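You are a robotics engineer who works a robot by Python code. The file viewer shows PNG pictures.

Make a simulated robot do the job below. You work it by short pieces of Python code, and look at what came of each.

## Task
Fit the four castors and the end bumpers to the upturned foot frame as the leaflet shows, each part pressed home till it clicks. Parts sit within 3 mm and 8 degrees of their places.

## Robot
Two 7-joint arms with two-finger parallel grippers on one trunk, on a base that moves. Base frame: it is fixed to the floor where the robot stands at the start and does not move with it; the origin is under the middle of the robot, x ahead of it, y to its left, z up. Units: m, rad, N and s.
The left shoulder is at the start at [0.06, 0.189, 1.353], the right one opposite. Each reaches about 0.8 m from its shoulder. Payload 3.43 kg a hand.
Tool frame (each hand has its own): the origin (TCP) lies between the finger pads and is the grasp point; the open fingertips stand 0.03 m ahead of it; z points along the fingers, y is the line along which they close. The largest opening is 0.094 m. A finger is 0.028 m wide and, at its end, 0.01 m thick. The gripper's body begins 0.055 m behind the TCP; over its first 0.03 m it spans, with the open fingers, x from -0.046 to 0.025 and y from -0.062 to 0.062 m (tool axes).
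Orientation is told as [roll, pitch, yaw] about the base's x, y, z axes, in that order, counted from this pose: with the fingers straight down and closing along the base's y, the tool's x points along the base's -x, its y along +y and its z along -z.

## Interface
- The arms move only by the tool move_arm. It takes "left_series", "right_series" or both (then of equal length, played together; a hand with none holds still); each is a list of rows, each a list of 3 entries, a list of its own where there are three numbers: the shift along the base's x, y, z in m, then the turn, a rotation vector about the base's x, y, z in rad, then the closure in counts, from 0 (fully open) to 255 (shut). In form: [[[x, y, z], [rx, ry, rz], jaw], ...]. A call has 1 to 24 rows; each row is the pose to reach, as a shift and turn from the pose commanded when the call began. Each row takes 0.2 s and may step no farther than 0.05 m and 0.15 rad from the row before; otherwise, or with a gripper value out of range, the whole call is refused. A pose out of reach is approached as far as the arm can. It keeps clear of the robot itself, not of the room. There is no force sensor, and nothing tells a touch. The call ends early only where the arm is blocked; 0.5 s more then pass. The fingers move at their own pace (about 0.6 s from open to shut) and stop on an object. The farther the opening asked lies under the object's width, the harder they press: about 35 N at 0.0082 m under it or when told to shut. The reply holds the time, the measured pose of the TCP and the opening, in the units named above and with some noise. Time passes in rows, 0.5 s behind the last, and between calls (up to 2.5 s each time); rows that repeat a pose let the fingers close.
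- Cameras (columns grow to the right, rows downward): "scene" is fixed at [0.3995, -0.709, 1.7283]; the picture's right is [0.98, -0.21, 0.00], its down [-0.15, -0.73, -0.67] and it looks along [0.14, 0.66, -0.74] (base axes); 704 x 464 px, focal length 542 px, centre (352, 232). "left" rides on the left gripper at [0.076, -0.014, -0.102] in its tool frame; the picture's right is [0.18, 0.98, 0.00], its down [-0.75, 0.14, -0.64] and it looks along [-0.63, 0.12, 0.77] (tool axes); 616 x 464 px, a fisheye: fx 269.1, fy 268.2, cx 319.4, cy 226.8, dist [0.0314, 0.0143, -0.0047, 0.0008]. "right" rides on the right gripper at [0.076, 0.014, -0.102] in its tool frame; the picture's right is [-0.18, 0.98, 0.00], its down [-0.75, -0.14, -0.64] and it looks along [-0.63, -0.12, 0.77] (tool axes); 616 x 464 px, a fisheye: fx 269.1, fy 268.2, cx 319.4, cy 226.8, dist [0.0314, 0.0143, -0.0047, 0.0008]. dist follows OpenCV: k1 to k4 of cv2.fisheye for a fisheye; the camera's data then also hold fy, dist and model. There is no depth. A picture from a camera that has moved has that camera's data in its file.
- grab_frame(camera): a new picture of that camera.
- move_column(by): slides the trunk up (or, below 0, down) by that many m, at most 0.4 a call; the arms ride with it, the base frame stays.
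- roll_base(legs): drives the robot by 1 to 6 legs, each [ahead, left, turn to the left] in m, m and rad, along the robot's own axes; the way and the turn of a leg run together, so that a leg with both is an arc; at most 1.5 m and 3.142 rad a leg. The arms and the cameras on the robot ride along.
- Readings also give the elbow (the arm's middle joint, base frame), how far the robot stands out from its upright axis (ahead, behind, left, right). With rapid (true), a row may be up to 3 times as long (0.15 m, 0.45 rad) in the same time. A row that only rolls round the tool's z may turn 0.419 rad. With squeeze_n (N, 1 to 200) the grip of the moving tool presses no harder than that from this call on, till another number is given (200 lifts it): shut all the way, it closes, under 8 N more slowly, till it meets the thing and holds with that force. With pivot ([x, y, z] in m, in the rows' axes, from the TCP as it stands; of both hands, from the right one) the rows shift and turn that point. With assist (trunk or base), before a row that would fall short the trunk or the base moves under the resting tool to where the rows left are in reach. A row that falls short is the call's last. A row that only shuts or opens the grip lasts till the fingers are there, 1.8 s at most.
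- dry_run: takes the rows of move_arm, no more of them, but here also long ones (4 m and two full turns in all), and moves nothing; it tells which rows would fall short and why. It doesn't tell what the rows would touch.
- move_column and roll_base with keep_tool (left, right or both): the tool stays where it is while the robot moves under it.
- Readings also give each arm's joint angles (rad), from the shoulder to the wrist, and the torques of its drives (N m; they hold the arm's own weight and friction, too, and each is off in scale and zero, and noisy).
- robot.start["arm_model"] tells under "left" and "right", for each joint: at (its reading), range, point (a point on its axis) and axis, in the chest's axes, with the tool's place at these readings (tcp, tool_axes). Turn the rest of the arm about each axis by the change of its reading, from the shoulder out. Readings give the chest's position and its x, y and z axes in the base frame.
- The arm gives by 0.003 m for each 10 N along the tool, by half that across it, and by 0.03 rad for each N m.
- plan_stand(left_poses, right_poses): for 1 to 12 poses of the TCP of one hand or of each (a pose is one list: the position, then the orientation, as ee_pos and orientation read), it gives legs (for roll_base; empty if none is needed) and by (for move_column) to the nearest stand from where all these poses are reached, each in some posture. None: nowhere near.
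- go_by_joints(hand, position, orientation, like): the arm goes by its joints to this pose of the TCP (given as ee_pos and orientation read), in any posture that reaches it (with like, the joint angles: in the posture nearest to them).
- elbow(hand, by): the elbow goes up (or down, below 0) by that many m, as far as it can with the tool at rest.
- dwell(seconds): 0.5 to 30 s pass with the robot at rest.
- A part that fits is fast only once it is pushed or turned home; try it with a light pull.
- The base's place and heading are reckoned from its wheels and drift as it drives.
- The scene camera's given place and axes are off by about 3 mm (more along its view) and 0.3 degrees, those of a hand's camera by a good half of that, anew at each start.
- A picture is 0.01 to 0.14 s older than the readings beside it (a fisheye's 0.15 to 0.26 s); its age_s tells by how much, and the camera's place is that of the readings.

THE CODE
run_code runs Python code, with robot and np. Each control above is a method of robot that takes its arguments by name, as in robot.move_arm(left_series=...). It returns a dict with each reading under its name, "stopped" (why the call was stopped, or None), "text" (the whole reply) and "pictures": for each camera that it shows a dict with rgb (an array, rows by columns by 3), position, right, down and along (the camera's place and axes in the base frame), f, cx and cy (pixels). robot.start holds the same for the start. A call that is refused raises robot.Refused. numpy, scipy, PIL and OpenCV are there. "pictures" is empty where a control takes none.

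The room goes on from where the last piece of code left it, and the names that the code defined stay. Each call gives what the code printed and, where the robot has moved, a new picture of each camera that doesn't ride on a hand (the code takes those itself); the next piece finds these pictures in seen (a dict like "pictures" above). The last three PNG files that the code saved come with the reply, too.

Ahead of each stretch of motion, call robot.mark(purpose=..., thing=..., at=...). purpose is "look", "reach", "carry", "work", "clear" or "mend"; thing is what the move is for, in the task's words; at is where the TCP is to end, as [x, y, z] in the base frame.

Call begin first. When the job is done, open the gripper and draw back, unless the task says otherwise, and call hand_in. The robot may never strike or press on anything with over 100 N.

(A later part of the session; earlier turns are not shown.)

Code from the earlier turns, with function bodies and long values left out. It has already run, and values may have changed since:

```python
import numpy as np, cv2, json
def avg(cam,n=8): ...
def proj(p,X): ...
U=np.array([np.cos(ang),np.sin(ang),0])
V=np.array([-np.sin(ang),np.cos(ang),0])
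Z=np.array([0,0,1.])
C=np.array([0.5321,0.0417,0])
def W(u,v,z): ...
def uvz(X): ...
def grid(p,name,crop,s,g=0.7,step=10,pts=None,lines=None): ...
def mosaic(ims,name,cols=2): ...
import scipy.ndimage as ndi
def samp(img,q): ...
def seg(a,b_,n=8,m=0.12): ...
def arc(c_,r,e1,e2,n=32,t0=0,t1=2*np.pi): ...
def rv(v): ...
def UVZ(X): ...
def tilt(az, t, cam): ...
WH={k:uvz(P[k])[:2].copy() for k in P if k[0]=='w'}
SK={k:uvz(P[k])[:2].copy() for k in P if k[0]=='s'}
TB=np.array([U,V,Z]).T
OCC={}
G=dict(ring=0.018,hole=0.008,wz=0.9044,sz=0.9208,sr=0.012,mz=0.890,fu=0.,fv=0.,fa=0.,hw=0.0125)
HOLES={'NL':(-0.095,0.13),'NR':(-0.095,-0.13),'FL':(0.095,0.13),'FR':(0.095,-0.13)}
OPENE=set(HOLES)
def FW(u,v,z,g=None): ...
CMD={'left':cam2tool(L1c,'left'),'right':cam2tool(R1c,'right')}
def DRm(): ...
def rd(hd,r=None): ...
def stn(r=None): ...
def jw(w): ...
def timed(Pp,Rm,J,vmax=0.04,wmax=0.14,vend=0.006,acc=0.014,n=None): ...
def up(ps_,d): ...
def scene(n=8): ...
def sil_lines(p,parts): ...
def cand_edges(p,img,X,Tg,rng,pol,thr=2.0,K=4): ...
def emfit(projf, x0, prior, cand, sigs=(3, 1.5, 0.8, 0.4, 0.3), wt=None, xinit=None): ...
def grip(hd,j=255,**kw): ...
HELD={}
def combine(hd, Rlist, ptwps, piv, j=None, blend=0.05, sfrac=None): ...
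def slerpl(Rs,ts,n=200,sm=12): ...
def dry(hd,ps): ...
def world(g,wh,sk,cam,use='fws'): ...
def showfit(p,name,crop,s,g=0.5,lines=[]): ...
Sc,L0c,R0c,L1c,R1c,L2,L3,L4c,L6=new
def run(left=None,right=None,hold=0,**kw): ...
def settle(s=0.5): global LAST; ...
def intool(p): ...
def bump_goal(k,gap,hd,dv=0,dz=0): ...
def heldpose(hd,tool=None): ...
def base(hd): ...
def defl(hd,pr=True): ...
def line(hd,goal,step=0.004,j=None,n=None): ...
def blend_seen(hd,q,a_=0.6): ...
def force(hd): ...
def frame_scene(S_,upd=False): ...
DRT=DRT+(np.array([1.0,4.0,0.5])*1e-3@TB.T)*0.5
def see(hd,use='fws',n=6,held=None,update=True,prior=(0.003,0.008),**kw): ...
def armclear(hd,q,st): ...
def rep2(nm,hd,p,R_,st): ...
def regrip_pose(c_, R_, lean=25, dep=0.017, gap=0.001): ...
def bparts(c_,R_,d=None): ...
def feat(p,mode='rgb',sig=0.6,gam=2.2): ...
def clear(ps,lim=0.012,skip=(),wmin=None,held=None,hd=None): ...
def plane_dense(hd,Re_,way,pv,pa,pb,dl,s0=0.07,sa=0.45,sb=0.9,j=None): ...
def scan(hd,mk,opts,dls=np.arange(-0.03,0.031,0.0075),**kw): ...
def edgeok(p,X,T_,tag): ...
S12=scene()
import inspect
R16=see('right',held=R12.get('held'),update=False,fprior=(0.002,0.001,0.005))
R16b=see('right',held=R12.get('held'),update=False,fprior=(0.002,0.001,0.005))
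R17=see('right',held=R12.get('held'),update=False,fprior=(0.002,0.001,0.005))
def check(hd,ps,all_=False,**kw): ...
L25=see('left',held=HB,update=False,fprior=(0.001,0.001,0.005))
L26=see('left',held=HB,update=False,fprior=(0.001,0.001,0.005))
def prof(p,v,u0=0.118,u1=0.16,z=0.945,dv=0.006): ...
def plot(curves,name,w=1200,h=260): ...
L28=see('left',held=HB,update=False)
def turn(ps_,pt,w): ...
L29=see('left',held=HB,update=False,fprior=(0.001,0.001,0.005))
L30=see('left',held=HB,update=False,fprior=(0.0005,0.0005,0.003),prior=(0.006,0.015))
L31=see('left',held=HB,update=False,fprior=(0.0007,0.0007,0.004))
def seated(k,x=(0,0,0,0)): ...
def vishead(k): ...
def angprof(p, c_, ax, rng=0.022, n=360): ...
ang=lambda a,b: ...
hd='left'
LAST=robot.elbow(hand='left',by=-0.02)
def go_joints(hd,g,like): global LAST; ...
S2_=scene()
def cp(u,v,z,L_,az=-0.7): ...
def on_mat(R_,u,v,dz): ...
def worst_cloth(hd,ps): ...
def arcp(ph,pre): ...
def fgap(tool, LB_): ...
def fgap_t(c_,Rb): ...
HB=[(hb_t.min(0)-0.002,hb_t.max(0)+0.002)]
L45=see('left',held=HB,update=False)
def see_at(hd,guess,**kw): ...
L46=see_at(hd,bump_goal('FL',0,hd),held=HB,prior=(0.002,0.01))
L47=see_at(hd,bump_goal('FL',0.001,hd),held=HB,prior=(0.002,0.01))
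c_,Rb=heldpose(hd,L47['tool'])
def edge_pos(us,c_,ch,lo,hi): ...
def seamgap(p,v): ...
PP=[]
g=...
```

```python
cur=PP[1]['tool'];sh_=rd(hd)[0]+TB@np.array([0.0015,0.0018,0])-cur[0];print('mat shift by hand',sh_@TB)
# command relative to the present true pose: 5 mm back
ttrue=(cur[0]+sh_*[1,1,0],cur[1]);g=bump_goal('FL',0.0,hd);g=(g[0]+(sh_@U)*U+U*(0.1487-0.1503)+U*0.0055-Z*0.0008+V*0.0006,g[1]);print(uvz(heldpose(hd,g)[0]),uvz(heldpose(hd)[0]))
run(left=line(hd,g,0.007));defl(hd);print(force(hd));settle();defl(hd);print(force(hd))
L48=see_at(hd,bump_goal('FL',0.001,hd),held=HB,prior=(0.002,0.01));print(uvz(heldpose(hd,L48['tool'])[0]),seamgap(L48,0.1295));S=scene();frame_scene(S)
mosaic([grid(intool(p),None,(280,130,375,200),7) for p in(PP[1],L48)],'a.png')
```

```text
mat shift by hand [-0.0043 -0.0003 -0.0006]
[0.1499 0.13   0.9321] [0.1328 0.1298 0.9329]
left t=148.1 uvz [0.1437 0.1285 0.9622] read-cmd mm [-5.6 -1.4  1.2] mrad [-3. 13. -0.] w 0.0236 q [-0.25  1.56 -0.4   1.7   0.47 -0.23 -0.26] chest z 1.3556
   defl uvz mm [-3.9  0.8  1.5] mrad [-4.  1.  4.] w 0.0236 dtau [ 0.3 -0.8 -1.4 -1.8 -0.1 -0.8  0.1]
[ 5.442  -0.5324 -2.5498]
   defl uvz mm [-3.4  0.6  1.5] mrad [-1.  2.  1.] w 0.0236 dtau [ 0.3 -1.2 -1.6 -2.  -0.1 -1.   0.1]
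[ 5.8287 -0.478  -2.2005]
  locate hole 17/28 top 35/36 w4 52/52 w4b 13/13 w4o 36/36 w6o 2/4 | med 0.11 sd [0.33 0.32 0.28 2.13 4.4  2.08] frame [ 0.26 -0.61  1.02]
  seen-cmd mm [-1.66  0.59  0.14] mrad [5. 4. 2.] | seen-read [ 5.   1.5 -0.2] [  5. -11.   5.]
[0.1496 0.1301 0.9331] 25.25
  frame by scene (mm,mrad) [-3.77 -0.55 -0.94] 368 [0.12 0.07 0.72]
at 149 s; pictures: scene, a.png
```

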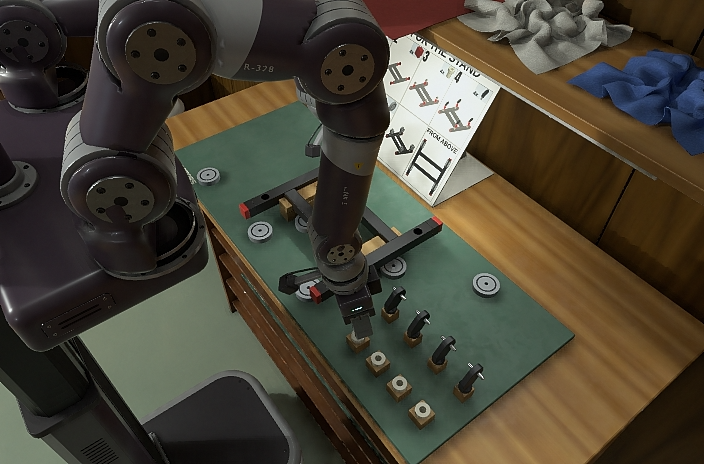

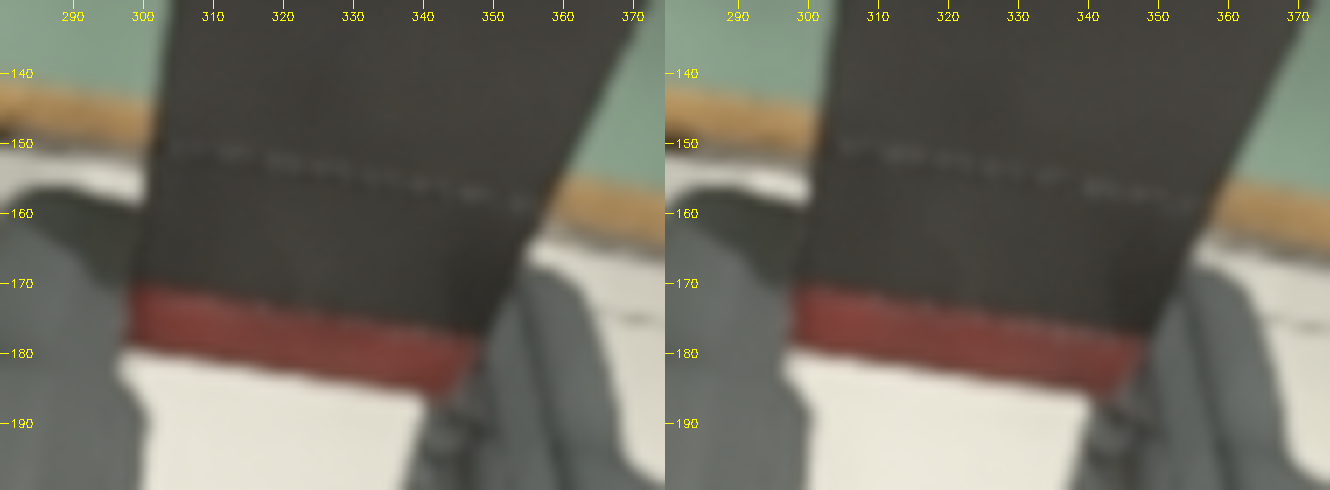

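```python
settle(1.5);defl(hd);print(force(hd))
L49=see_at(hd,bump_goal('FL',0.001,hd),held=HB,prior=(0.002,0.01));print(uvz(heldpose(hd,L49['tool'])[0]),seamgap(L49,0.1295))
mosaic([grid(intool(p),None,(280,130,375,200),7) for p in(L48,L49)],'a.png')
```

```text
defl uvz mm [0.1 0.5 3. ] mrad [-3. -5.  4.] w 0.0236 dtau [-0.3  0.7  0.1  0.4 -0.1 -0.   0.1]
[-0.0695 -0.4984 -0.9902]
  locate hole 13/26 top 37/38 w4 52/52 w4b 12/12 w4o 36/36 w6o 2/4 | med 0.10 sd [0.31 0.29 0.28 2.03 4.31 1.99] frame [ 0.46 -0.88  1.56]
  seen-cmd mm [ 1.82  0.04 -0.43] mrad [6. 1. 3.] | seen-read [ 4.7  1.1 -2.3] [ 8. -6.  5.]
[0.1529 0.1296 0.9325] 27.44
at 150 s; pictures: scene, a.png
```

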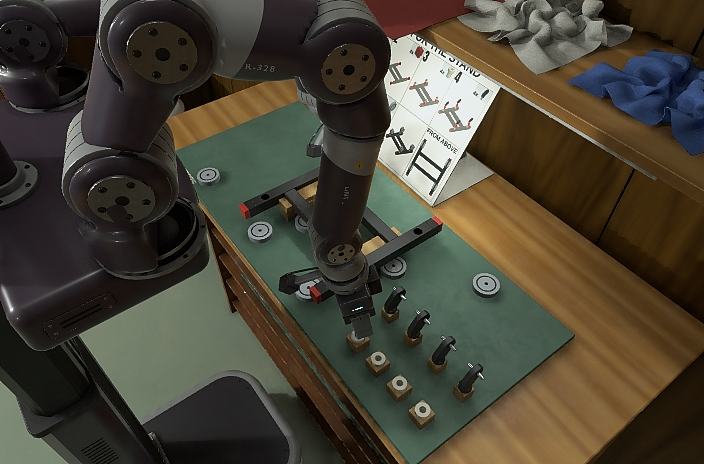

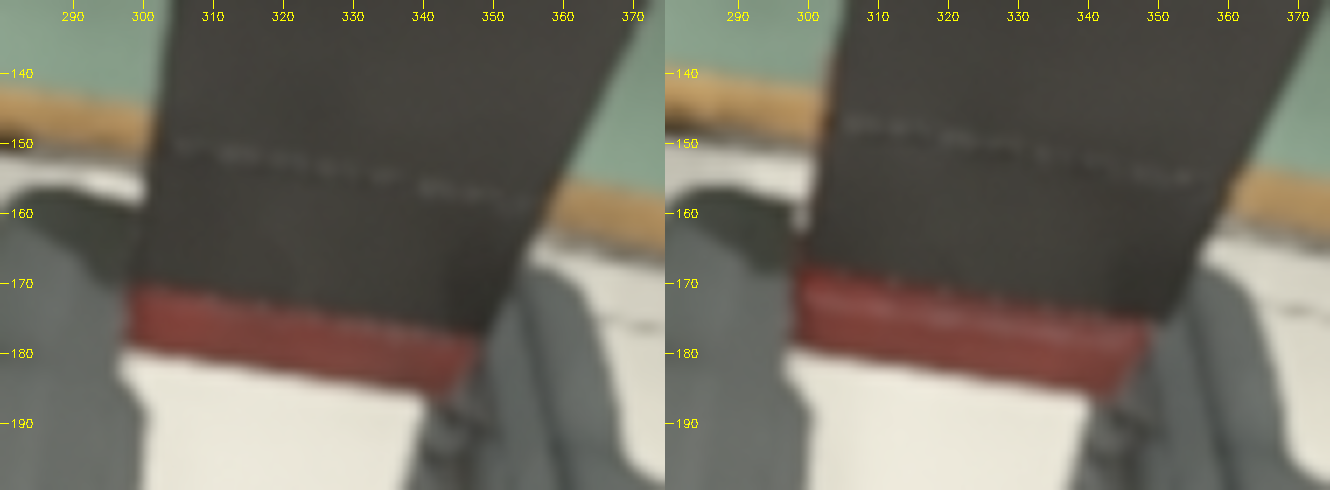

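```python
def tube_in_tool(p,held,k='FL',hd='left'):
    # pose of the tube end relative to the held bumper, from the picture's own frame fix (hole, edges), without wheels
    q=intool(p);img=feat(p);su=np.sign(HOLES[k][0])
    c_,Rb=held;ax=Rb[:,2];upv=Rb[:,0] if Rb[2,0]<0 else -Rb[:,0];sd_=np.cross(upv,ax);o=c_+ax*0.01+upv*0.012
    def pts(x):
        R_=rv(sd_*x[3]+upv*x[4]+ax*x[5]);f=lambda a,b:o+ax*x[0]+sd_*x[1]+upv*x[2]+R_@(ax*a+sd_*b)
        L_=[arc(f(0.045,0),0.0089,R_@ax,R_@sd_,40),seg(f(0.004,0.0121),f(0.07,0.0121),40),seg(f(0.004,-0.0121),f(0.07,-0.0121),40),seg(f(0,-0.01),f(0,0.01),12)]
        return np.concatenate([l[0] for l in L_]),np.concatenate([l[1] for l in L_])
    x=np.zeros(6)
    for rng in(5,2.5):
        X,T_=pts(x);cand=cand_edges(q,img,X,T_,rng,0);x,w,r_,sd,sc=emfit(lambda y:proj(q,pts(y)[0]),np.zeros(6),[0.002,0.001,0.001,0.02,0.02,0.02],cand,(2,1,0.6,0.4),xinit=x)
    return np.round(x*1e3,2),(w>0.5).sum()
def edgepx(p,x0,y0,x1,y1,ch=None):
    t=np.linspace(0,1,81);q=np.c_[x0+(x1-x0)*t,y0+(y1-y0)*t];d=np.array([y1-y0,x0-x1],float);d/=np.linalg.norm(d);img=np.asarray(p['rgb'],float)
    pr=np.mean([samp(img,q+k*d) for k in(-2,-1,0,1,2)],0);pr=pr.mean(1) if ch is None else pr@ch;g_=np.gradient(pr)**2;g_=g_**2;return round(float((t*g_).sum()/g_.sum()*np.hypot(x1-x0,y1-y0)),2)
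H1=(np.array([0.0127,0.0003,0.0249]),np.array([[-0.55,0,0.835],[0,1,0],[-0.835,0,-0.55]]))
for nm,p,h_ in(('L25 press12',L25,H1),('L26 free',L26,H1),('L28 entering',L28,H1),('L29 press14',L29,H1),('L30 press22',L30,H1),('L31 pull',L31,H1),('L45 entering',L45,HELD[hd]),('L46 press17',L46,HELD[hd]),('L47 free',L47,HELD[hd]),('press22a',PP[0],HELD[hd]),('press22b',PP[1],HELD[hd]),('L48 pull',L48,HELD[hd]),('L49 free',L49,HELD[hd])):
    print(nm,*tube_in_tool(p,h_),'left edge',edgepx(p,296,135,312,135),'right edge',edgepx(p,352,150,376,150),'end',edgepx(p,325,166,325,182,np.array([1,-1,0])),'head top',edgepx(p,322,178,322,194))
```

```text
L25 press12 [  1.48   0.59   1.01 -26.82   7.9    1.38] 118 left edge 7.57 right edge 17.35 end 14.04 head top 9.37
L26 free [ 4.35  1.07  1.58  8.99  6.31 -1.76] 109 left edge 6.53 right edge 15.59 end 11.08 head top 9.47
L28 entering [ 6.64  0.78  2.68 20.91 -2.15 13.39] 95 left edge 8.87 right edge 17.57 end 7.11 head top 9.46
L29 press14 [  1.47   0.59   1.04 -19.54  13.92   1.84] 115 left edge 6.93 right edge 15.96 end 13.86 head top 9.47
L30 press22 [ 1.45  0.55  0.91 -8.26 10.37  0.9 ] 114 left edge 7.51 right edge 16.03 end 13.75 head top 9.53
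L31 pull [ 1.42  0.61  0.96 -3.69  7.98  7.27] 116 left edge 7.42 right edge 15.98 end 13.62 head top 9.54
L45 entering [ 5.55 -0.12  2.45 26.17 -5.36  5.22] 113 left edge 8.64 right edge 14.21 end 3.66 head top 5.3
L46 press17 [  0.06   0.31  -0.13 -19.55  -2.2    8.56] 114 left edge 7.55 right edge 11.53 end 8.98 head top 5.3
L47 free [ 3.13  0.06  1.42  3.26 -7.33 26.38] 106 left edge 8.64 right edge 13.22 end 7.24 head top 5.3
press22a [  0.     0.37  -0.09 -16.93   0.87   9.32] 115 left edge 7.3 right edge 11.09 end 8.83 head top 5.3
press22b [-0.09  0.4  -0.21 -8.22  4.22  6.89] 118 left edge 6.77 right edge 10.56 end 8.84 head top 5.38
L48 pull [-0.08  0.4  -0.27 -7.07  2.26 12.77] 122 left edge 6.93 right edge 10.57 end 8.61 head top 5.43
L49 free [ 2.87  0.19  1.01  5.8  -2.51  5.12] 111 left edge 7.84 right edge 12.37 end 6.35 head top 5.44
at 150 s; pictures: none, as the robot has not moved
```

```python
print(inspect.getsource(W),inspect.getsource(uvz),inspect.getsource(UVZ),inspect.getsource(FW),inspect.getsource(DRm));print(U,V,TB,DRT)
def mat_scene(S_,prior=(0.006,0.003,0.02)):
    img=feat(S_);X,T_,pol,tag=world(G,WH,SK,S_,'ws');v=edgeok(S_,X,T_,tag);X,T_,pol,tag=X[v],T_[v],pol[v],tag[v];o=W(0,0,0)
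    f=lambda y:(X-o)@rv(Z*y[2]).T+o+U*y[0]+V*y[1];y=np.zeros(3)
    for rng,sg in((5,(2.5,1.5,1,0.6)),(2,(0.6,0.4,0.3))):
        cand=cand_edges(S_,img,f(y),T_,rng,pol,thr=4);y,w,r_,sd,sc=emfit(lambda y:proj(S_,f(y)),np.zeros(3),prior,cand,sg,xinit=y)
    print('  mat by scene (mm,mrad)',np.round(y*1e3,2),(w>0.5).sum(),len(w),np.round(sd*1e3,2),{k:int((w[tag==k]>0.5).sum()) for k in sorted(set(tag))});return y
y_now=mat_scene(scene());y_old=mat_scene(S2_);mat_scene(S12);mat_scene(Sc)
```

```text
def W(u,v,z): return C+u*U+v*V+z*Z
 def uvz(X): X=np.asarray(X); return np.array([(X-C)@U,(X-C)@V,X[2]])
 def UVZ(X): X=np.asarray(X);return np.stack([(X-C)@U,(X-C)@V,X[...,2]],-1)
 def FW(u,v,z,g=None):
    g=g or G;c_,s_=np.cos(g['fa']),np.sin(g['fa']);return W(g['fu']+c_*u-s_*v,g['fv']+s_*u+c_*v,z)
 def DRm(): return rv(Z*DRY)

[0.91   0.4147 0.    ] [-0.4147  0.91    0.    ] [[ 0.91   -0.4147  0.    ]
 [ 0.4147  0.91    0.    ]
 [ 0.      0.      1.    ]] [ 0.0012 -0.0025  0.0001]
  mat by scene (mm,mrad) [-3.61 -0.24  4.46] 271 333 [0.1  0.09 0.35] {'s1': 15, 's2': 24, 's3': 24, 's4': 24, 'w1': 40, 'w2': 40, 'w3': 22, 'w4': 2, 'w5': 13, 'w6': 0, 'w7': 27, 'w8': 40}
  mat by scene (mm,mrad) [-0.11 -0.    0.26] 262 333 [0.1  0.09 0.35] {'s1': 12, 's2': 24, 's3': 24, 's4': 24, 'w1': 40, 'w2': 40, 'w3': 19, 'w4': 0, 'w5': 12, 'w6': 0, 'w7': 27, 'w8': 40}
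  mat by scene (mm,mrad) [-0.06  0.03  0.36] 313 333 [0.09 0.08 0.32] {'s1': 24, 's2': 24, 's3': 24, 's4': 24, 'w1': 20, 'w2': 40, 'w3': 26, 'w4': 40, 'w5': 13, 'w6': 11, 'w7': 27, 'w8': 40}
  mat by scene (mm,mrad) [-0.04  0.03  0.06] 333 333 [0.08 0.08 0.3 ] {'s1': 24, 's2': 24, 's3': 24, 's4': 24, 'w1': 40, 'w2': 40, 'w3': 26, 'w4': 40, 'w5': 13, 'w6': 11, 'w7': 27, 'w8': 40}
at 150 s; pictures: none, as the robot has not moved
```

```python
def shift_mat(y):
    global C,U,V,TB
    C=C+U*y[0]+V*y[1];R_=rv(Z*y[2]);U=R_@U;V=R_@V;TB=np.array([U,V,Z]).T
shift_mat(y_now-np.array([-0.00005,0,0.0002]))
S=scene();mat_scene(S);G['fu'],G['fv'],G['fa']=frame_scene(S)
L50=see(hd,held=HB,update=False);print(uvz(heldpose(hd,L50['tool'])[0]),uvz(heldpose(hd)[0]))
robot.mark(purpose='mend',thing='end bumper',at=bump_goal('FL',0,hd)[0].tolist())
ps=line(hd,bump_goal('FL',0.027,hd,dz=-0.001,dv=0.0),0.008);p1=ps[-1]
ps+=[(*bump_goal('FL',gp,hd,dz=-0.0003),255) for gp in(0.024,0.018,0.0145)]
print(worst_cloth(hd,ps),clear(ps,hd=hd,wmin=0.024))
if dry(hd,ps).startswith('every'):
    run(left=ps);settle();L51=see(hd,held=HB,update=False);c_,Rb=heldpose(hd,L51['tool']);print(uvz(c_),np.round(Rb.T@TB,3));print(uvz(heldpose(hd,bump_goal('FL',0.0145,hd))[0]))
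```

```text
mat by scene (mm,mrad) [-0.05  0.    0.21] 271 333 [0.1  0.09 0.35] {'s1': 15, 's2': 24, 's3': 24, 's4': 24, 'w1': 40, 'w2': 40, 'w3': 22, 'w4': 2, 'w5': 13, 'w6': 0, 'w7': 27, 'w8': 40}
  frame by scene (mm,mrad) [-0.43 -0.31 -4.85] 373 [0.11 0.07 0.71]
  locate hole 17/27 top 21/21 w4 52/52 w4b 11/12 w4o 36/36 w6o 3/4 | med 0.07 sd [0.34 0.27 0.31 2.29 4.3  2.17] frame [-0.39  0.17 -3.88]
  seen-cmd mm [-1.92 -0.29  1.28] mrad [-0.  3.  3.] | seen-read [-0.2  1.4 -1.4] [ 1. -4.  3.]
[0.1521 0.1293 0.9334] [0.154  0.1296 0.9321]
[22, 21, 14, 16, 22, 19] {}
left t=151.8 uvz [0.1623 0.1274 0.9619] read-cmd mm [-1.7 -2.   0.4] mrad [-3.  6. -1.] w 0.0236 q [-0.24  1.57 -0.39  1.63  0.54 -0.2  -0.33] chest z 1.3565
  locate end 10/10 hole 20/28 top 18/18 w4 52/52 w4b 11/13 w4o 36/36 w6o 4/4 | med 0.09 sd [0.21 0.3  0.18 2.14 2.89 2.04] frame [-0.37  0.17 -4.15]
  seen-cmd mm [-1.54 -0.93  0.77] mrad [-1.  3.  2.] | seen-read [0.2 1.1 0.4] [ 3. -3.  3.]
[0.163  0.1286 0.9334] [[ 0.003  0.001  1.   ]
 [ 0.002  1.    -0.001]
 [-1.     0.002  0.003]]
[0.1647 0.1295 0.9329]
at 152 s; pictures: scene
```

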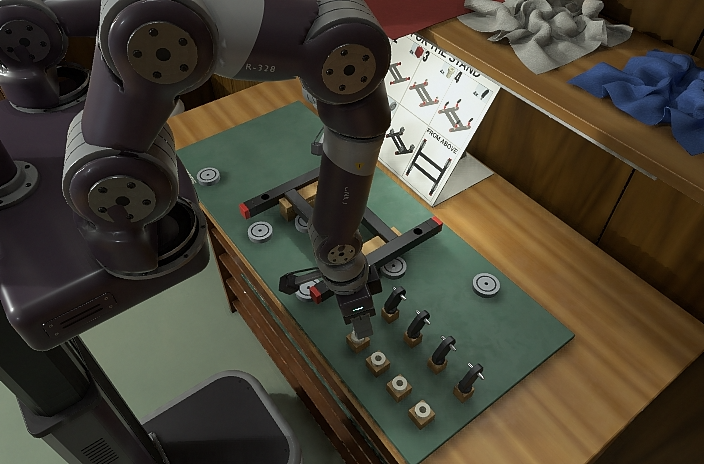

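```python
blend_seen(hd,L51,0.8);base(hd)
robot.mark(purpose='work',thing='end bumper',at=bump_goal('FL',0,hd)[0].tolist())
ps=[(*bump_goal('FL',gp,hd,dv=0.0004),255) for gp in(0.012,0.009,0.005,0.001,-0.003)]
g=bump_goal('FL',-0.0068,hd,dv=0.0005);ps.append((*turn(g,heldpose(hd,g)[0],V*0.012),255))
run(left=ps[:3]);d=defl(hd);F=force(hd);print(F)
if abs(F[0])<4:
    run(left=ps[3:]);defl(hd);print(force(hd));settle();p=avg(hd,6);p['hd']=hd;p['w']=0.0236;print(tube_in_tool(p,HELD[hd]));frame_scene(scene())
```

```text
left t=153.3 uvz [0.1542 0.1284 0.9631] read-cmd mm [-0.4 -1.5  1.3] mrad [-2.  7. -3.] w 0.0236 q [-0.24  1.56 -0.39  1.67  0.47 -0.22 -0.26] chest z 1.3565
   defl uvz mm [ 0.1 -0.2  1.5] mrad [ 1.  4. -0.] w 0.0236 dtau [-0.4  0.9  1.4  1.3  0.   0.3  0. ]
[-3.217  -0.0829  0.4805]
left t=154.2 uvz [0.1465 0.1285 0.9636] read-cmd mm [ 3.4 -1.5  1.8] mrad [-3. -4.  1.] w 0.0236 q [-0.25  1.54 -0.39  1.71  0.43 -0.25 -0.21] chest z 1.3564
   defl uvz mm [ 3.9 -0.2  2. ] mrad [ 0. -7.  4.] w 0.0236 dtau [-1.4  4.   4.7  4.3  0.1  1.9 -0. ]
[-10.2144  -0.4881  -0.2448]
(array([-0.19,  0.46, -0.21, -8.11,  2.18, -0.42]), np.int64(118))
  frame by scene (mm,mrad) [-1.07 -0.45  0.48] 366 [0.11 0.07 0.71]
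at 155 s; pictures: scene
```

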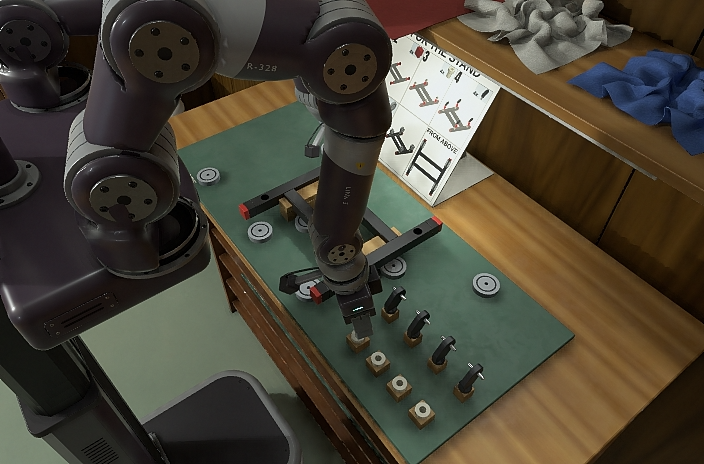

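```python
g=bump_goal('FL',0.0028,hd,dv=0.0005,dz=-0.001)
run(left=line(hd,g,0.0025));defl(hd);print(force(hd));settle(1.5);defl(hd);print(force(hd))
p=avg(hd,6);p['hd']=hd;p['w']=0.0236;print(tube_in_tool(p,HELD[hd]));frame_scene(scene())
```

```text
left t=155.9 uvz [0.1498 0.1282 0.9619] read-cmd mm [-2.6 -1.8  1.1] mrad [-1. 16. -7.] w 0.0236 q [-0.24  1.55 -0.38  1.67  0.47 -0.21 -0.27] chest z 1.3566
   defl uvz mm [-2.1 -0.5  1.3] mrad [ 2. 13. -4.] w 0.0236 dtau [ 0.4  2.   1.3  0.6 -0.  -0.1  0. ]
[ 1.4636  0.4422 -4.769 ]
   defl uvz mm [-1.7 -0.4  1.4] mrad [ 2. 11. -4.] w 0.0236 dtau [ 0.3  1.4  1.4  1.   0.1  0.3 -0. ]
[-1.1738  0.8831 -1.7808]
(array([ 2.72,  0.38,  1.17, 10.26,  3.97, 26.75]), np.int64(111))
  frame by scene (mm,mrad) [-0.54 -0.23 -4.24] 373 [0.11 0.07 0.71]
at 157 s; pictures: scene
```

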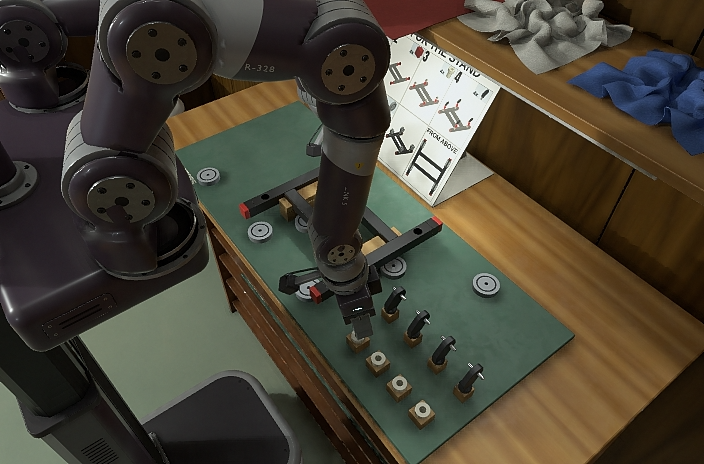

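```python
def tit(hd,k='FL'):
    p=avg(hd,6);p['hd']=hd;p['w']=LAST[hd+'_gripper_width'];print('  tube in hand',tube_in_tool(p,HELD[hd],k),'head top px',edgepx(p,322,178,322,194),'end px',edgepx(p,325,166,325,182,np.array([1,-1,0])));return p
def bg(gp,rt=0.0,dz=0.0,dv=0.0004):
    g=bump_goal('FL',gp,hd,dv=dv,dz=dz);return turn(g,heldpose(hd,g)[0],V*rt)
run(left=line(hd,bg(-0.0042,0.004,-0.0005),0.0025),squeeze_n=7);defl(hd);print(force(hd));settle();Pa=tit(hd)
run(left=[(*CMD[hd],255)]+line(hd,bg(-0.0125,0.02,-0.0003),0.003),squeeze_n=200);defl(hd);print(force(hd));settle();print(force(hd));Pb=tit(hd);S=scene();ym=mat_scene(S);frame_scene(S)
mosaic([grid(p,None,(280,130,375,200),7) for p in(Pa,Pb)],'a.png')
```

```text
left t=158.3 uvz [0.1476 0.1301 0.963 ] read-cmd mm [2.1 0.2 1.7] mrad [-7. -1. -4.] w 0.0243 q [-0.25  1.54 -0.38  1.71  0.4  -0.26 -0.18] chest z 1.3565
   defl uvz mm [2.6 1.5 1.9] mrad [-4. -4. -1.] w 0.0243 dtau [-0.4  4.6  4.1  3.9  0.1  1.5 -0. ]
[-6.8252  0.6739 -3.3104]
  tube in hand (array([ -0.09,   0.44,   0.03, -18.07,   8.81,  14.08]), np.int64(118)) head top px 5.88 end px 9.27
left t=160.1 uvz [0.1456 0.1285 0.9626] read-cmd mm [ 7.9 -1.4  1.1] mrad [ -3. -17.  -2.] w 0.0239 q [-0.25  1.53 -0.38  1.73  0.4  -0.27 -0.18] chest z 1.3547
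   defl uvz mm [ 8.4 -0.1  1.3] mrad [ -1. -20.   1.] w 0.0239 dtau [-3.   7.5  8.   8.6  0.2  3.8  0.1]
[-20.4016  -1.4025   0.8658]
[-19.9603  -2.2524   0.0359]
  tube in hand (array([ -0.2 ,   0.44,   0.16, -15.91,   8.31,  19.24]), np.int64(114)) head top px 6.19 end px 9.53
  mat by scene (mm,mrad) [-0.06 -0.06 -0.06] 278 333 [0.09 0.09 0.33] {'s1': 15, 's2': 24, 's3': 24, 's4': 24, 'w1': 40, 'w2': 40, 'w3': 22, 'w4': 8, 'w5': 13, 'w6': 1, 'w7': 27, 'w8': 40}
  frame by scene (mm,mrad) [-0.98 -0.3   1.19] 368 [0.11 0.07 0.71]
at 161 s; pictures: scene, a.png
```

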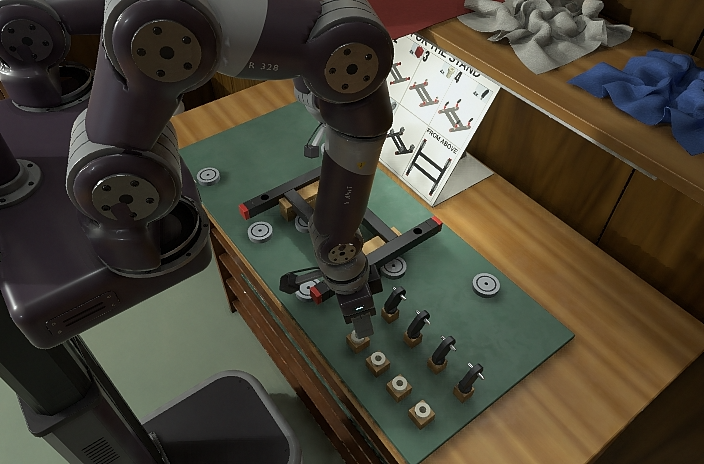

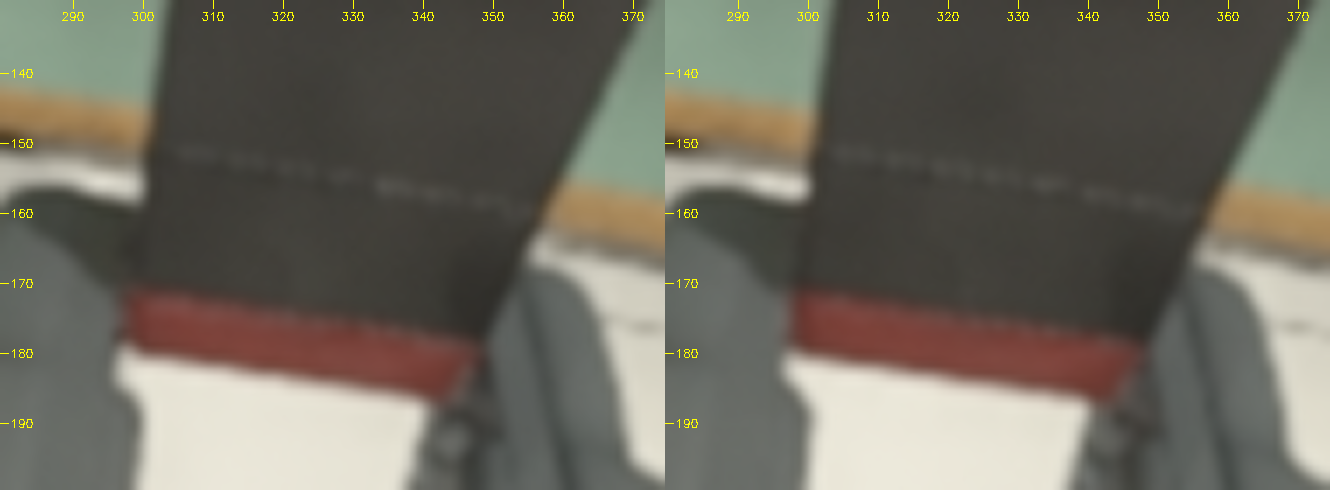

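```python
ps=line(hd,bg(-0.0138,0.022,-0.0003),0.003);ps+=[ps[-1]]*2
ps+=[(*bg(gp,rt,dz),255) for gp,rt,dz in((-0.010,0.016,-0.0004),(-0.006,0.009,-0.0005),(-0.003,0.004,-0.0006),(-0.001,0.0,-0.0007))]
run(left=ps);defl(hd);print(force(hd))
run(left=[(*CMD[hd],255)]*2+line(hd,bg(0.0035,0,-0.0008),0.0015),squeeze_n=6);defl(hd);print(force(hd));settle();defl(hd);print(force(hd));Pc=tit(hd);S=scene();ym=mat_scene(S);frame_scene(S)
mosaic([grid(p,None,(280,130,375,200),7) for p in(Pb,Pc)],'a.png')
```

```text
left t=162.2 uvz [0.1456 0.1284 0.9625] read-cmd mm [-3.  -1.5  1.4] mrad [-3.  7. -1.] w 0.0239 q [-0.25  1.54 -0.38  1.7   0.43 -0.25 -0.21] chest z 1.356
   defl uvz mm [-2.5 -0.2  1.6] mrad [0. 4. 2.] w 0.0239 dtau [-1.1  1.4  1.3  0.7 -0.1  0.4  0.1]
[-0.831  -1.8412 -2.5291]
left t=163.5 uvz [0.1484 0.1282 0.962 ] read-cmd mm [-4.7 -1.7  1. ] mrad [ 1. 16.  1.] w 0.0246 q [-0.25  1.54 -0.37  1.67  0.49 -0.22 -0.27] chest z 1.3556
   defl uvz mm [-4.2 -0.3  1.2] mrad [ 4. 13.  4.] w 0.0246 dtau [ 0.7 -0.8 -0.6 -1.6 -0.  -0.8  0. ]
[ 4.5914  0.337  -2.1864]
   defl uvz mm [-3.8 -0.3  0.8] mrad [ 2. 15.  3.] w 0.0244 dtau [ 0.6 -0.5 -0.7 -1.8 -0.  -0.8  0. ]
[ 5.9753 -0.0589 -3.8321]
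  tube in hand (array([ 0.94,  0.47,  1.2 , -0.16, -1.76,  8.08]), np.int64(112)) head top px 6.86 end px 9.76
  mat by scene (mm,mrad) [-0.13 -0.03  0.16] 266 333 [0.1  0.09 0.35] {'s1': 14, 's2': 24, 's3': 24, 's4': 24, 'w1': 39, 'w2': 40, 'w3': 21, 'w4': 0, 'w5': 13, 'w6': 0, 'w7': 27, 'w8': 40}
  frame by scene (mm,mrad) [-0.57 -0.3  -4.47] 370 [0.11 0.07 0.71]
at 164 s; pictures: scene, a.png
```

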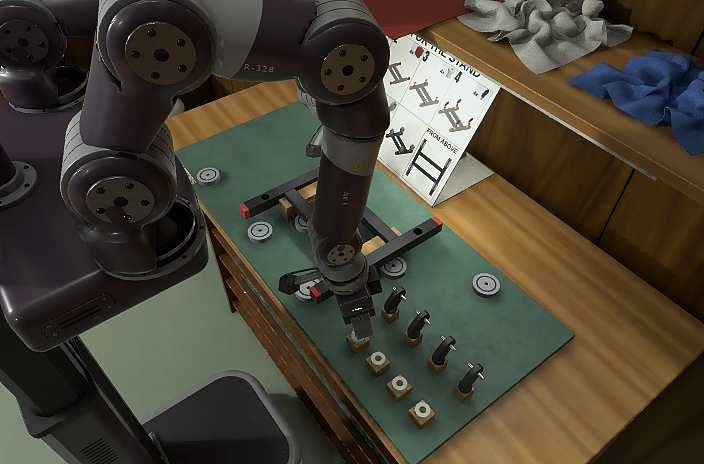

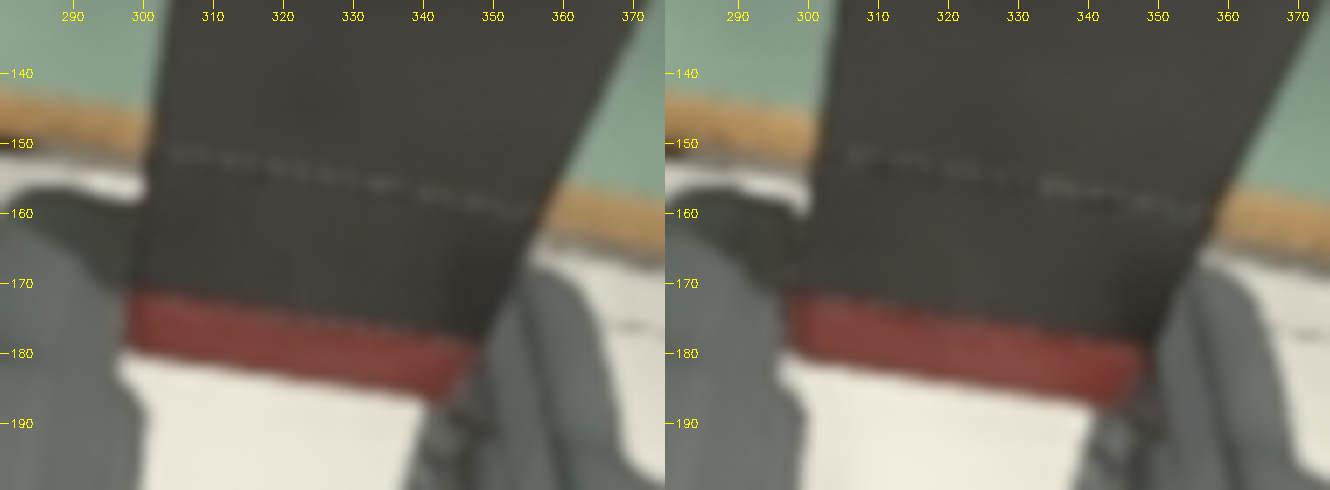

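```python
for k in range(3):
    settle();defl(hd);print(force(hd))
Pd=tit(hd)
mosaic([grid(p,None,(280,130,375,200),7) for p in(Pc,Pd)],'a.png')
```

```text
defl uvz mm [-1.8 -1.8  0.5] mrad [ 2. 13.  3.] w 0.0244 dtau [ 0.4 -0.2 -0.9 -2.1 -0.2 -0.9  0.1]
[ 7.2791 -0.7116 -5.2913]
   defl uvz mm [-1.7 -1.8  0.5] mrad [ 4. 13.  4.] w 0.0244 dtau [ 0.5 -1.  -0.9 -1.4  0.  -0.6 -0. ]
[ 3.6222  0.2845 -0.9173]
   defl uvz mm [-1.6 -1.8  0.4] mrad [ 4. 13.  4.] w 0.0244 dtau [ 0.6 -0.6 -0.9 -1.4 -0.1 -0.8  0.1]
[ 4.6159  0.3008 -2.3506]
  tube in hand (array([ 1.5 ,  0.43,  1.44, -3.37, -0.65,  4.2 ]), np.int64(114)) head top px 7.04 end px 9.72
at 166 s; pictures: scene, a.png
```

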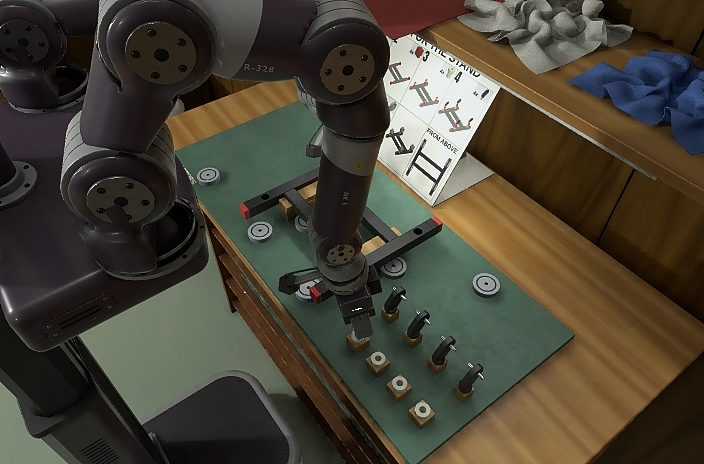

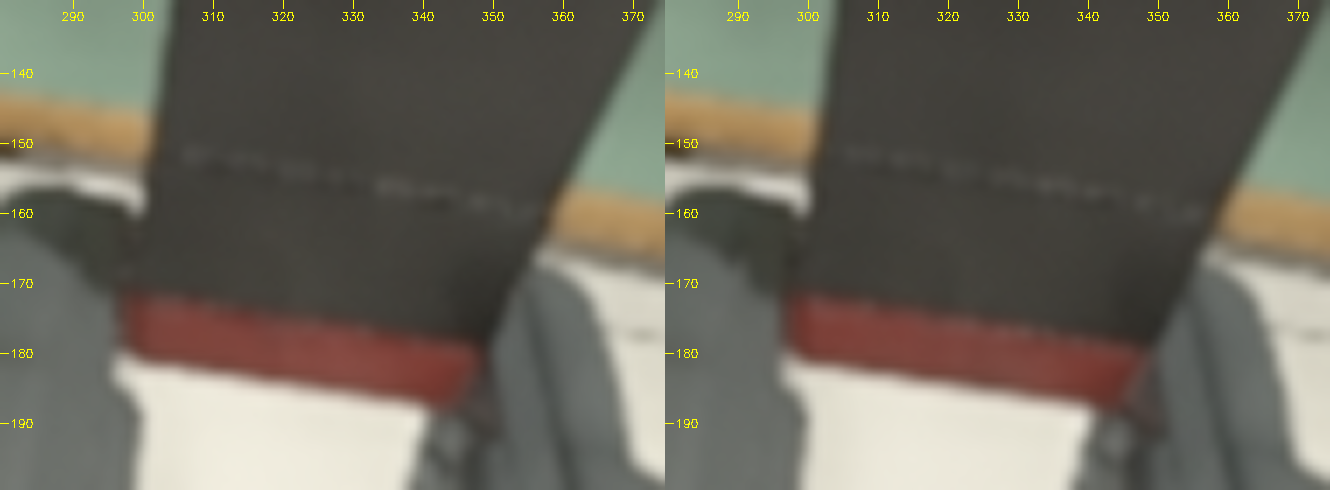

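```python
run(left=line(hd,bg(0.0,0,-0.0006),0.002));defl(hd);print(force(hd))
robot.mark(purpose='clear',thing='end bumper',at=CMD[hd][0].tolist())
grip(hd,jw(0.04),squeeze_n=200);settle()
OPENE.discard('FL');OCC['bFL']=([0.14,0.118,0.921],[0.15,0.142,0.945])
L52=see(hd,prior=(0.003,0.008));print(seamgap(L52,0.1295))
grid(L52,'a.png',(260,120,400,210),8,lines=sil_lines(L52,bparts(*seated('FL'))[:1]));
```

```text
left t=166.3 uvz [0.151  0.1268 0.9612] read-cmd mm [ 1.4 -3.1 -0. ] mrad [ 0. 12. -2.] w 0.0244 q [-0.25  1.54 -0.37  1.68  0.47 -0.23 -0.25] chest z 1.3559
   defl uvz mm [ 1.9 -1.8  0.2] mrad [3. 9. 1.] w 0.0244 dtau [-0.2 -1.7 -0.8 -0.3 -0.1 -0.5  0. ]
[-1.398  -0.0087  4.1094]
left t=167.0 uvz [0.1506 0.1271 0.9614] read-cmd mm [ 1.1 -2.7  0.2] mrad [-6.  6.  0.] w 0.0404 q [-0.25  1.54 -0.37  1.68  0.43 -0.24 -0.22] chest z 1.356
  locate hole 15/28 top 37/40 w4 52/52 w4b 13/14 w4o 36/36 w6o 1/4 | med 0.10 sd [0.3  0.31 0.27 2.06 4.13 2.24] frame [-0.45 -0.05 -2.79]
  seen-cmd mm [ 0.6   0.52 -0.96] mrad [ 2. -1.  4.] | seen-read [-0.4  3.1 -1.1] [ 6. -7.  3.]
25.23
at 168 s; pictures: scene, a.png
```

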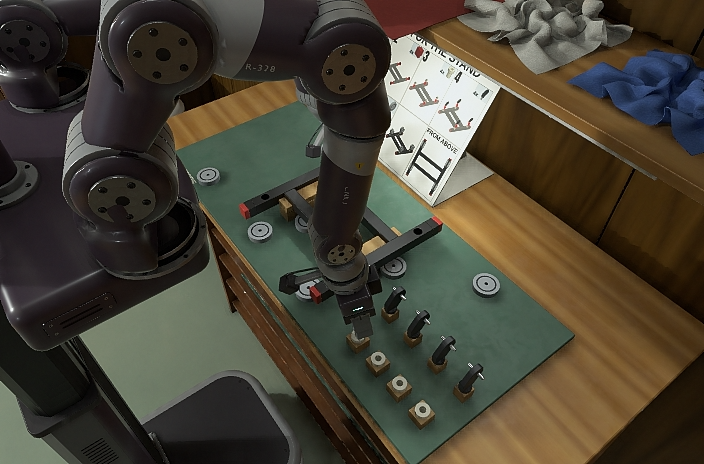

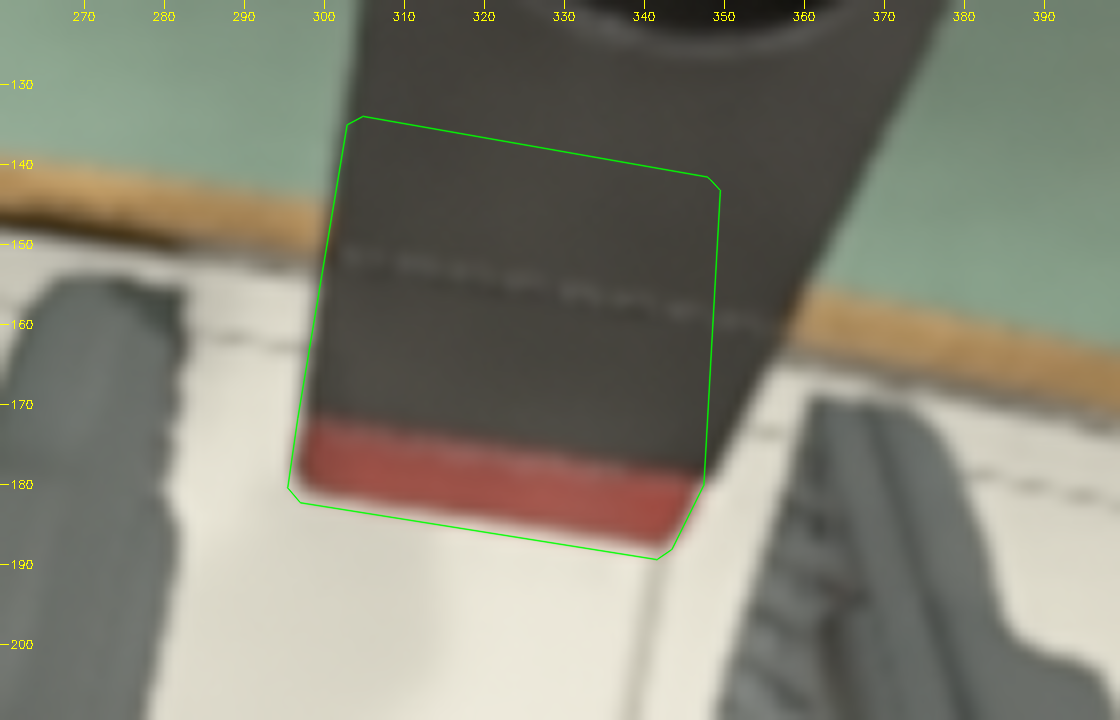

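```python
HELD.pop(hd,None)
p0,R0_=CMD[hd];pv=np.array([0,0,0.03]);t0=p0+R0_@pv
Rp=tilt(4,28,-1);te=W(-0.05,0.28,0.975)
way=[(0.2,t0-R0_[:,2]*0.03+Z*0.003),(0.5,W(0.075,0.195,0.975)),(1,te)]
PL=timed(*combine(hd,slerpl([R0_,tilt(0,33,-1),Rp],[0,0.3,1]),way,pv),vend=0.008)
ok=check(hd,PL,lim=0.015);print(worst_cloth(hd,PL))
if ok:
    robot.mark(purpose='clear',thing='end bumper',at=PL[-1][0].tolist())
    run(left=PL);settle();L53=see('left');grid(L53,'a.png',(90,130,260,240),7)
hd='right';R20=see('right')
gF=regrip_pose(*seated('FR'),14,0.018,0.0025);rep2('FR',hd,*gF,stn());rep2('FR+',hd,*up(gF,Z*0.03),stn())
```

```text
left rows 9 q_end [ 0.16  0.9   0.51  2.13 -0.06 -0.9  -0.05] maxerr 0.0000 0.000 {'cloth': 0.026} {'fing-t1': (8.7, 0), 'fing-bFL': (6.3, 0)} | every row is in reach
[31, 41, 58, 64, 74, 74, 81, 79, 78]
left t=169.8 uvz [-0.0649  0.2791  1.0028] read-cmd mm [-0.8  0.1  1.3] mrad [ -5.   6. -10.] w 0.0404 q [ 0.18  1.24 -0.08  2.48 -0.08 -0.98 -0.07] chest z 1.3548
  locate bot 70/70 hole 36/42 top 109/122 w1 15/15 w1o 15/15 w6 21/21 w6b 10/12 w6o 15/19 xbot 16/17 xtop 64/71 | med 0.18 sd [0.13 0.19 0.25 1.28 0.99 0.91] frame [-0.47 -0.81 -4.5 ]
  seen-cmd mm [-2.42  1.48  1.78] mrad [-2.  6. -9.] | seen-read [-1.5  1.6  0.5] [ 1. -1. -0.]
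  locate bot 32/33 hole 28/28 s1 24/24 s2 10/10 s3 24/24 s4 24/24 top 62/64 w3 41/41 w3o 12/12 w7 17/17 w7b 10/10 w7o 11/11 xbot 26/26 xtop 66/69 | med 0.18 sd [0.12 0.12 0.09 0.65 1.11 0.65] frame [ 0.04 -0.04 -6.11]
  seen-cmd mm [ 0.29  0.16 -0.03] mrad [ 0. -1. -2.] | seen-read [-0.6  1.5  0.2] [-0. -3. -2.]
  FR r  | +1 ph 132..152 mg 0.68 w(-0.0 0.3 0.0) cloth 36..65
  FR+ r  | +1 ph 130..152 mg 0.68 w(-0.0 0.3 0.0) shelf 34..48 cloth 31..53
at 170 s; pictures: scene, a.png
```

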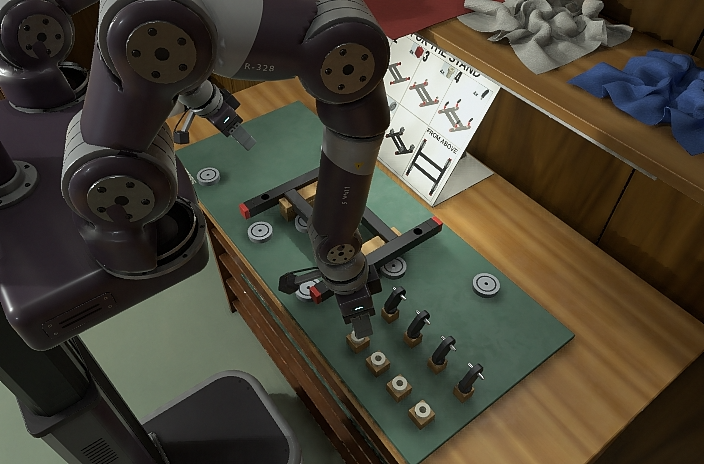

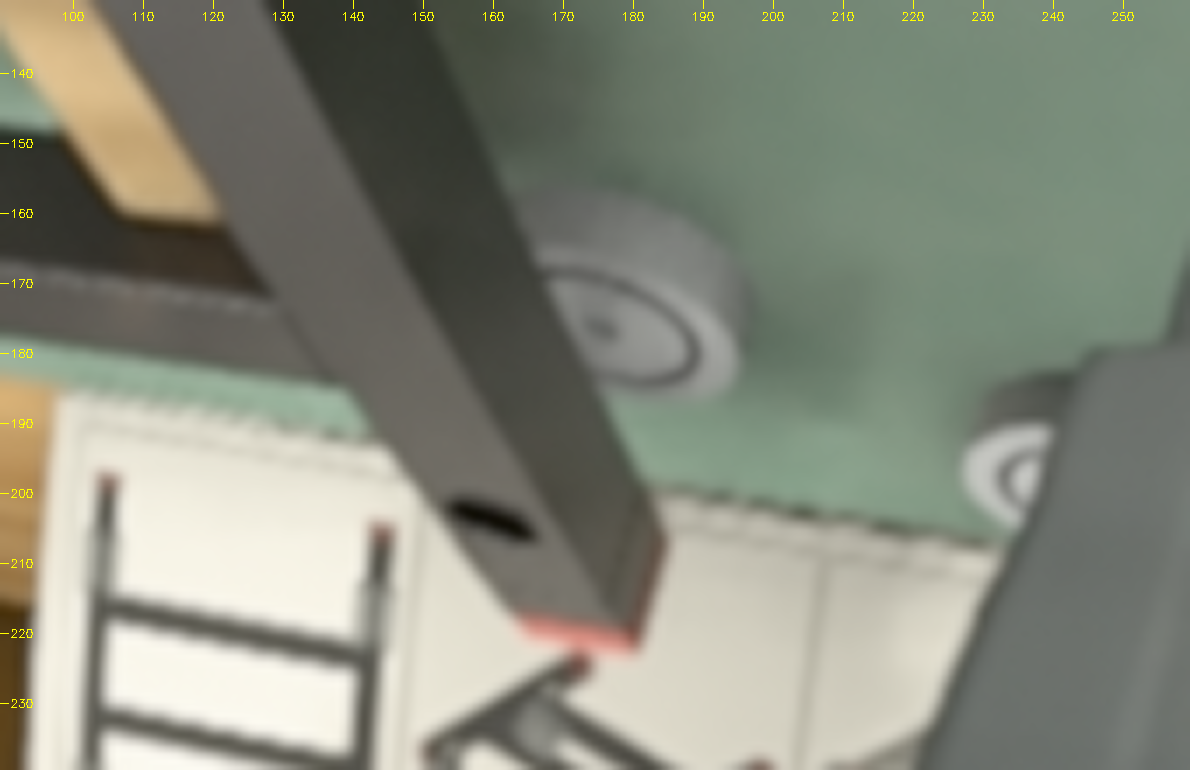

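```python
g1=up(gF,Z*0.008);t0=CMD[hd][0]+CMD[hd][1]@pv;te=g1[0]+g1[1]@pv
way=[(0.2,W(-0.1,-0.205,0.985)),(0.5,W(0.03,-0.15,0.99)),(0.8,W(0.15,-0.131,0.966)),(1,te)]
PR=scan(hd,lambda o,dl:plane_dense(hd,g1[1],way,pv,o[0],o[1],dl,s0=0.02,sa=0.2,sb=0.8),[(10,14)],vend=0.004)
if PR and check(hd,PR):
    robot.mark(purpose='mend',thing='end bumper',at=gF[0].tolist())
    run(right=PR);settle();R21=see(hd);print(armclear(hd,np.array(LAST['right_joint angles']),stn()),seamgap(R21,-0.1305),fgap(CMD[hd],seated('FR')))
    showfit(R21,'a.png',(200,40,420,220),5,lines=[(l,(255,255,0)) for l in sil_lines(R21,bparts(*seated('FR'))[:1])])
```

```text
(10, 14) 11 ....+....
  use ((10, 14), np.float64(0.0))
right rows 11 q_end [-0.02  1.15  0.45  1.01 -0.02  0.29  0.04] maxerr 0.0001 0.001 {'shelf': 0.043, 'cloth': 0.036} {'fing-t-1': (8.0, 10), 'fing-bFR': (7.0, 10)} | every row is in reach
right t=172.8 uvz [ 0.152  -0.1317  0.9674] read-cmd mm [-0.6 -0.8  0. ] mrad [-1.  7.  3.] w 0.0377 q [-0.02  1.24  0.24  1.17 -0.02  0.25  0.04] chest z 1.3595
  locate hole 27/28 top 20/20 w8 52/52 w8b 10/10 w8o 36/36 | med 0.12 sd [0.52 0.42 0.52 4.02 4.24 2.45] frame [-0.09 -0.48 -8.97]
  seen-cmd mm [-0.43 -1.01 -0.98] mrad [-7.  0. -1.] | seen-read [ 0.6  0.1 -0.9] [-6. -6. -4.]
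{'shelf': np.float64(0.04305874531326158), 'cloth': np.float64(0.03508000854275302), 'leaf': np.float64(0.12466790130149186), 'chest': np.float64(0.27672236856603943)} 24.88 (np.float64(4.33), np.float64(10.98), np.float64(14.0), np.float64(-0.19))
at 173 s; pictures: scene, a.png
```

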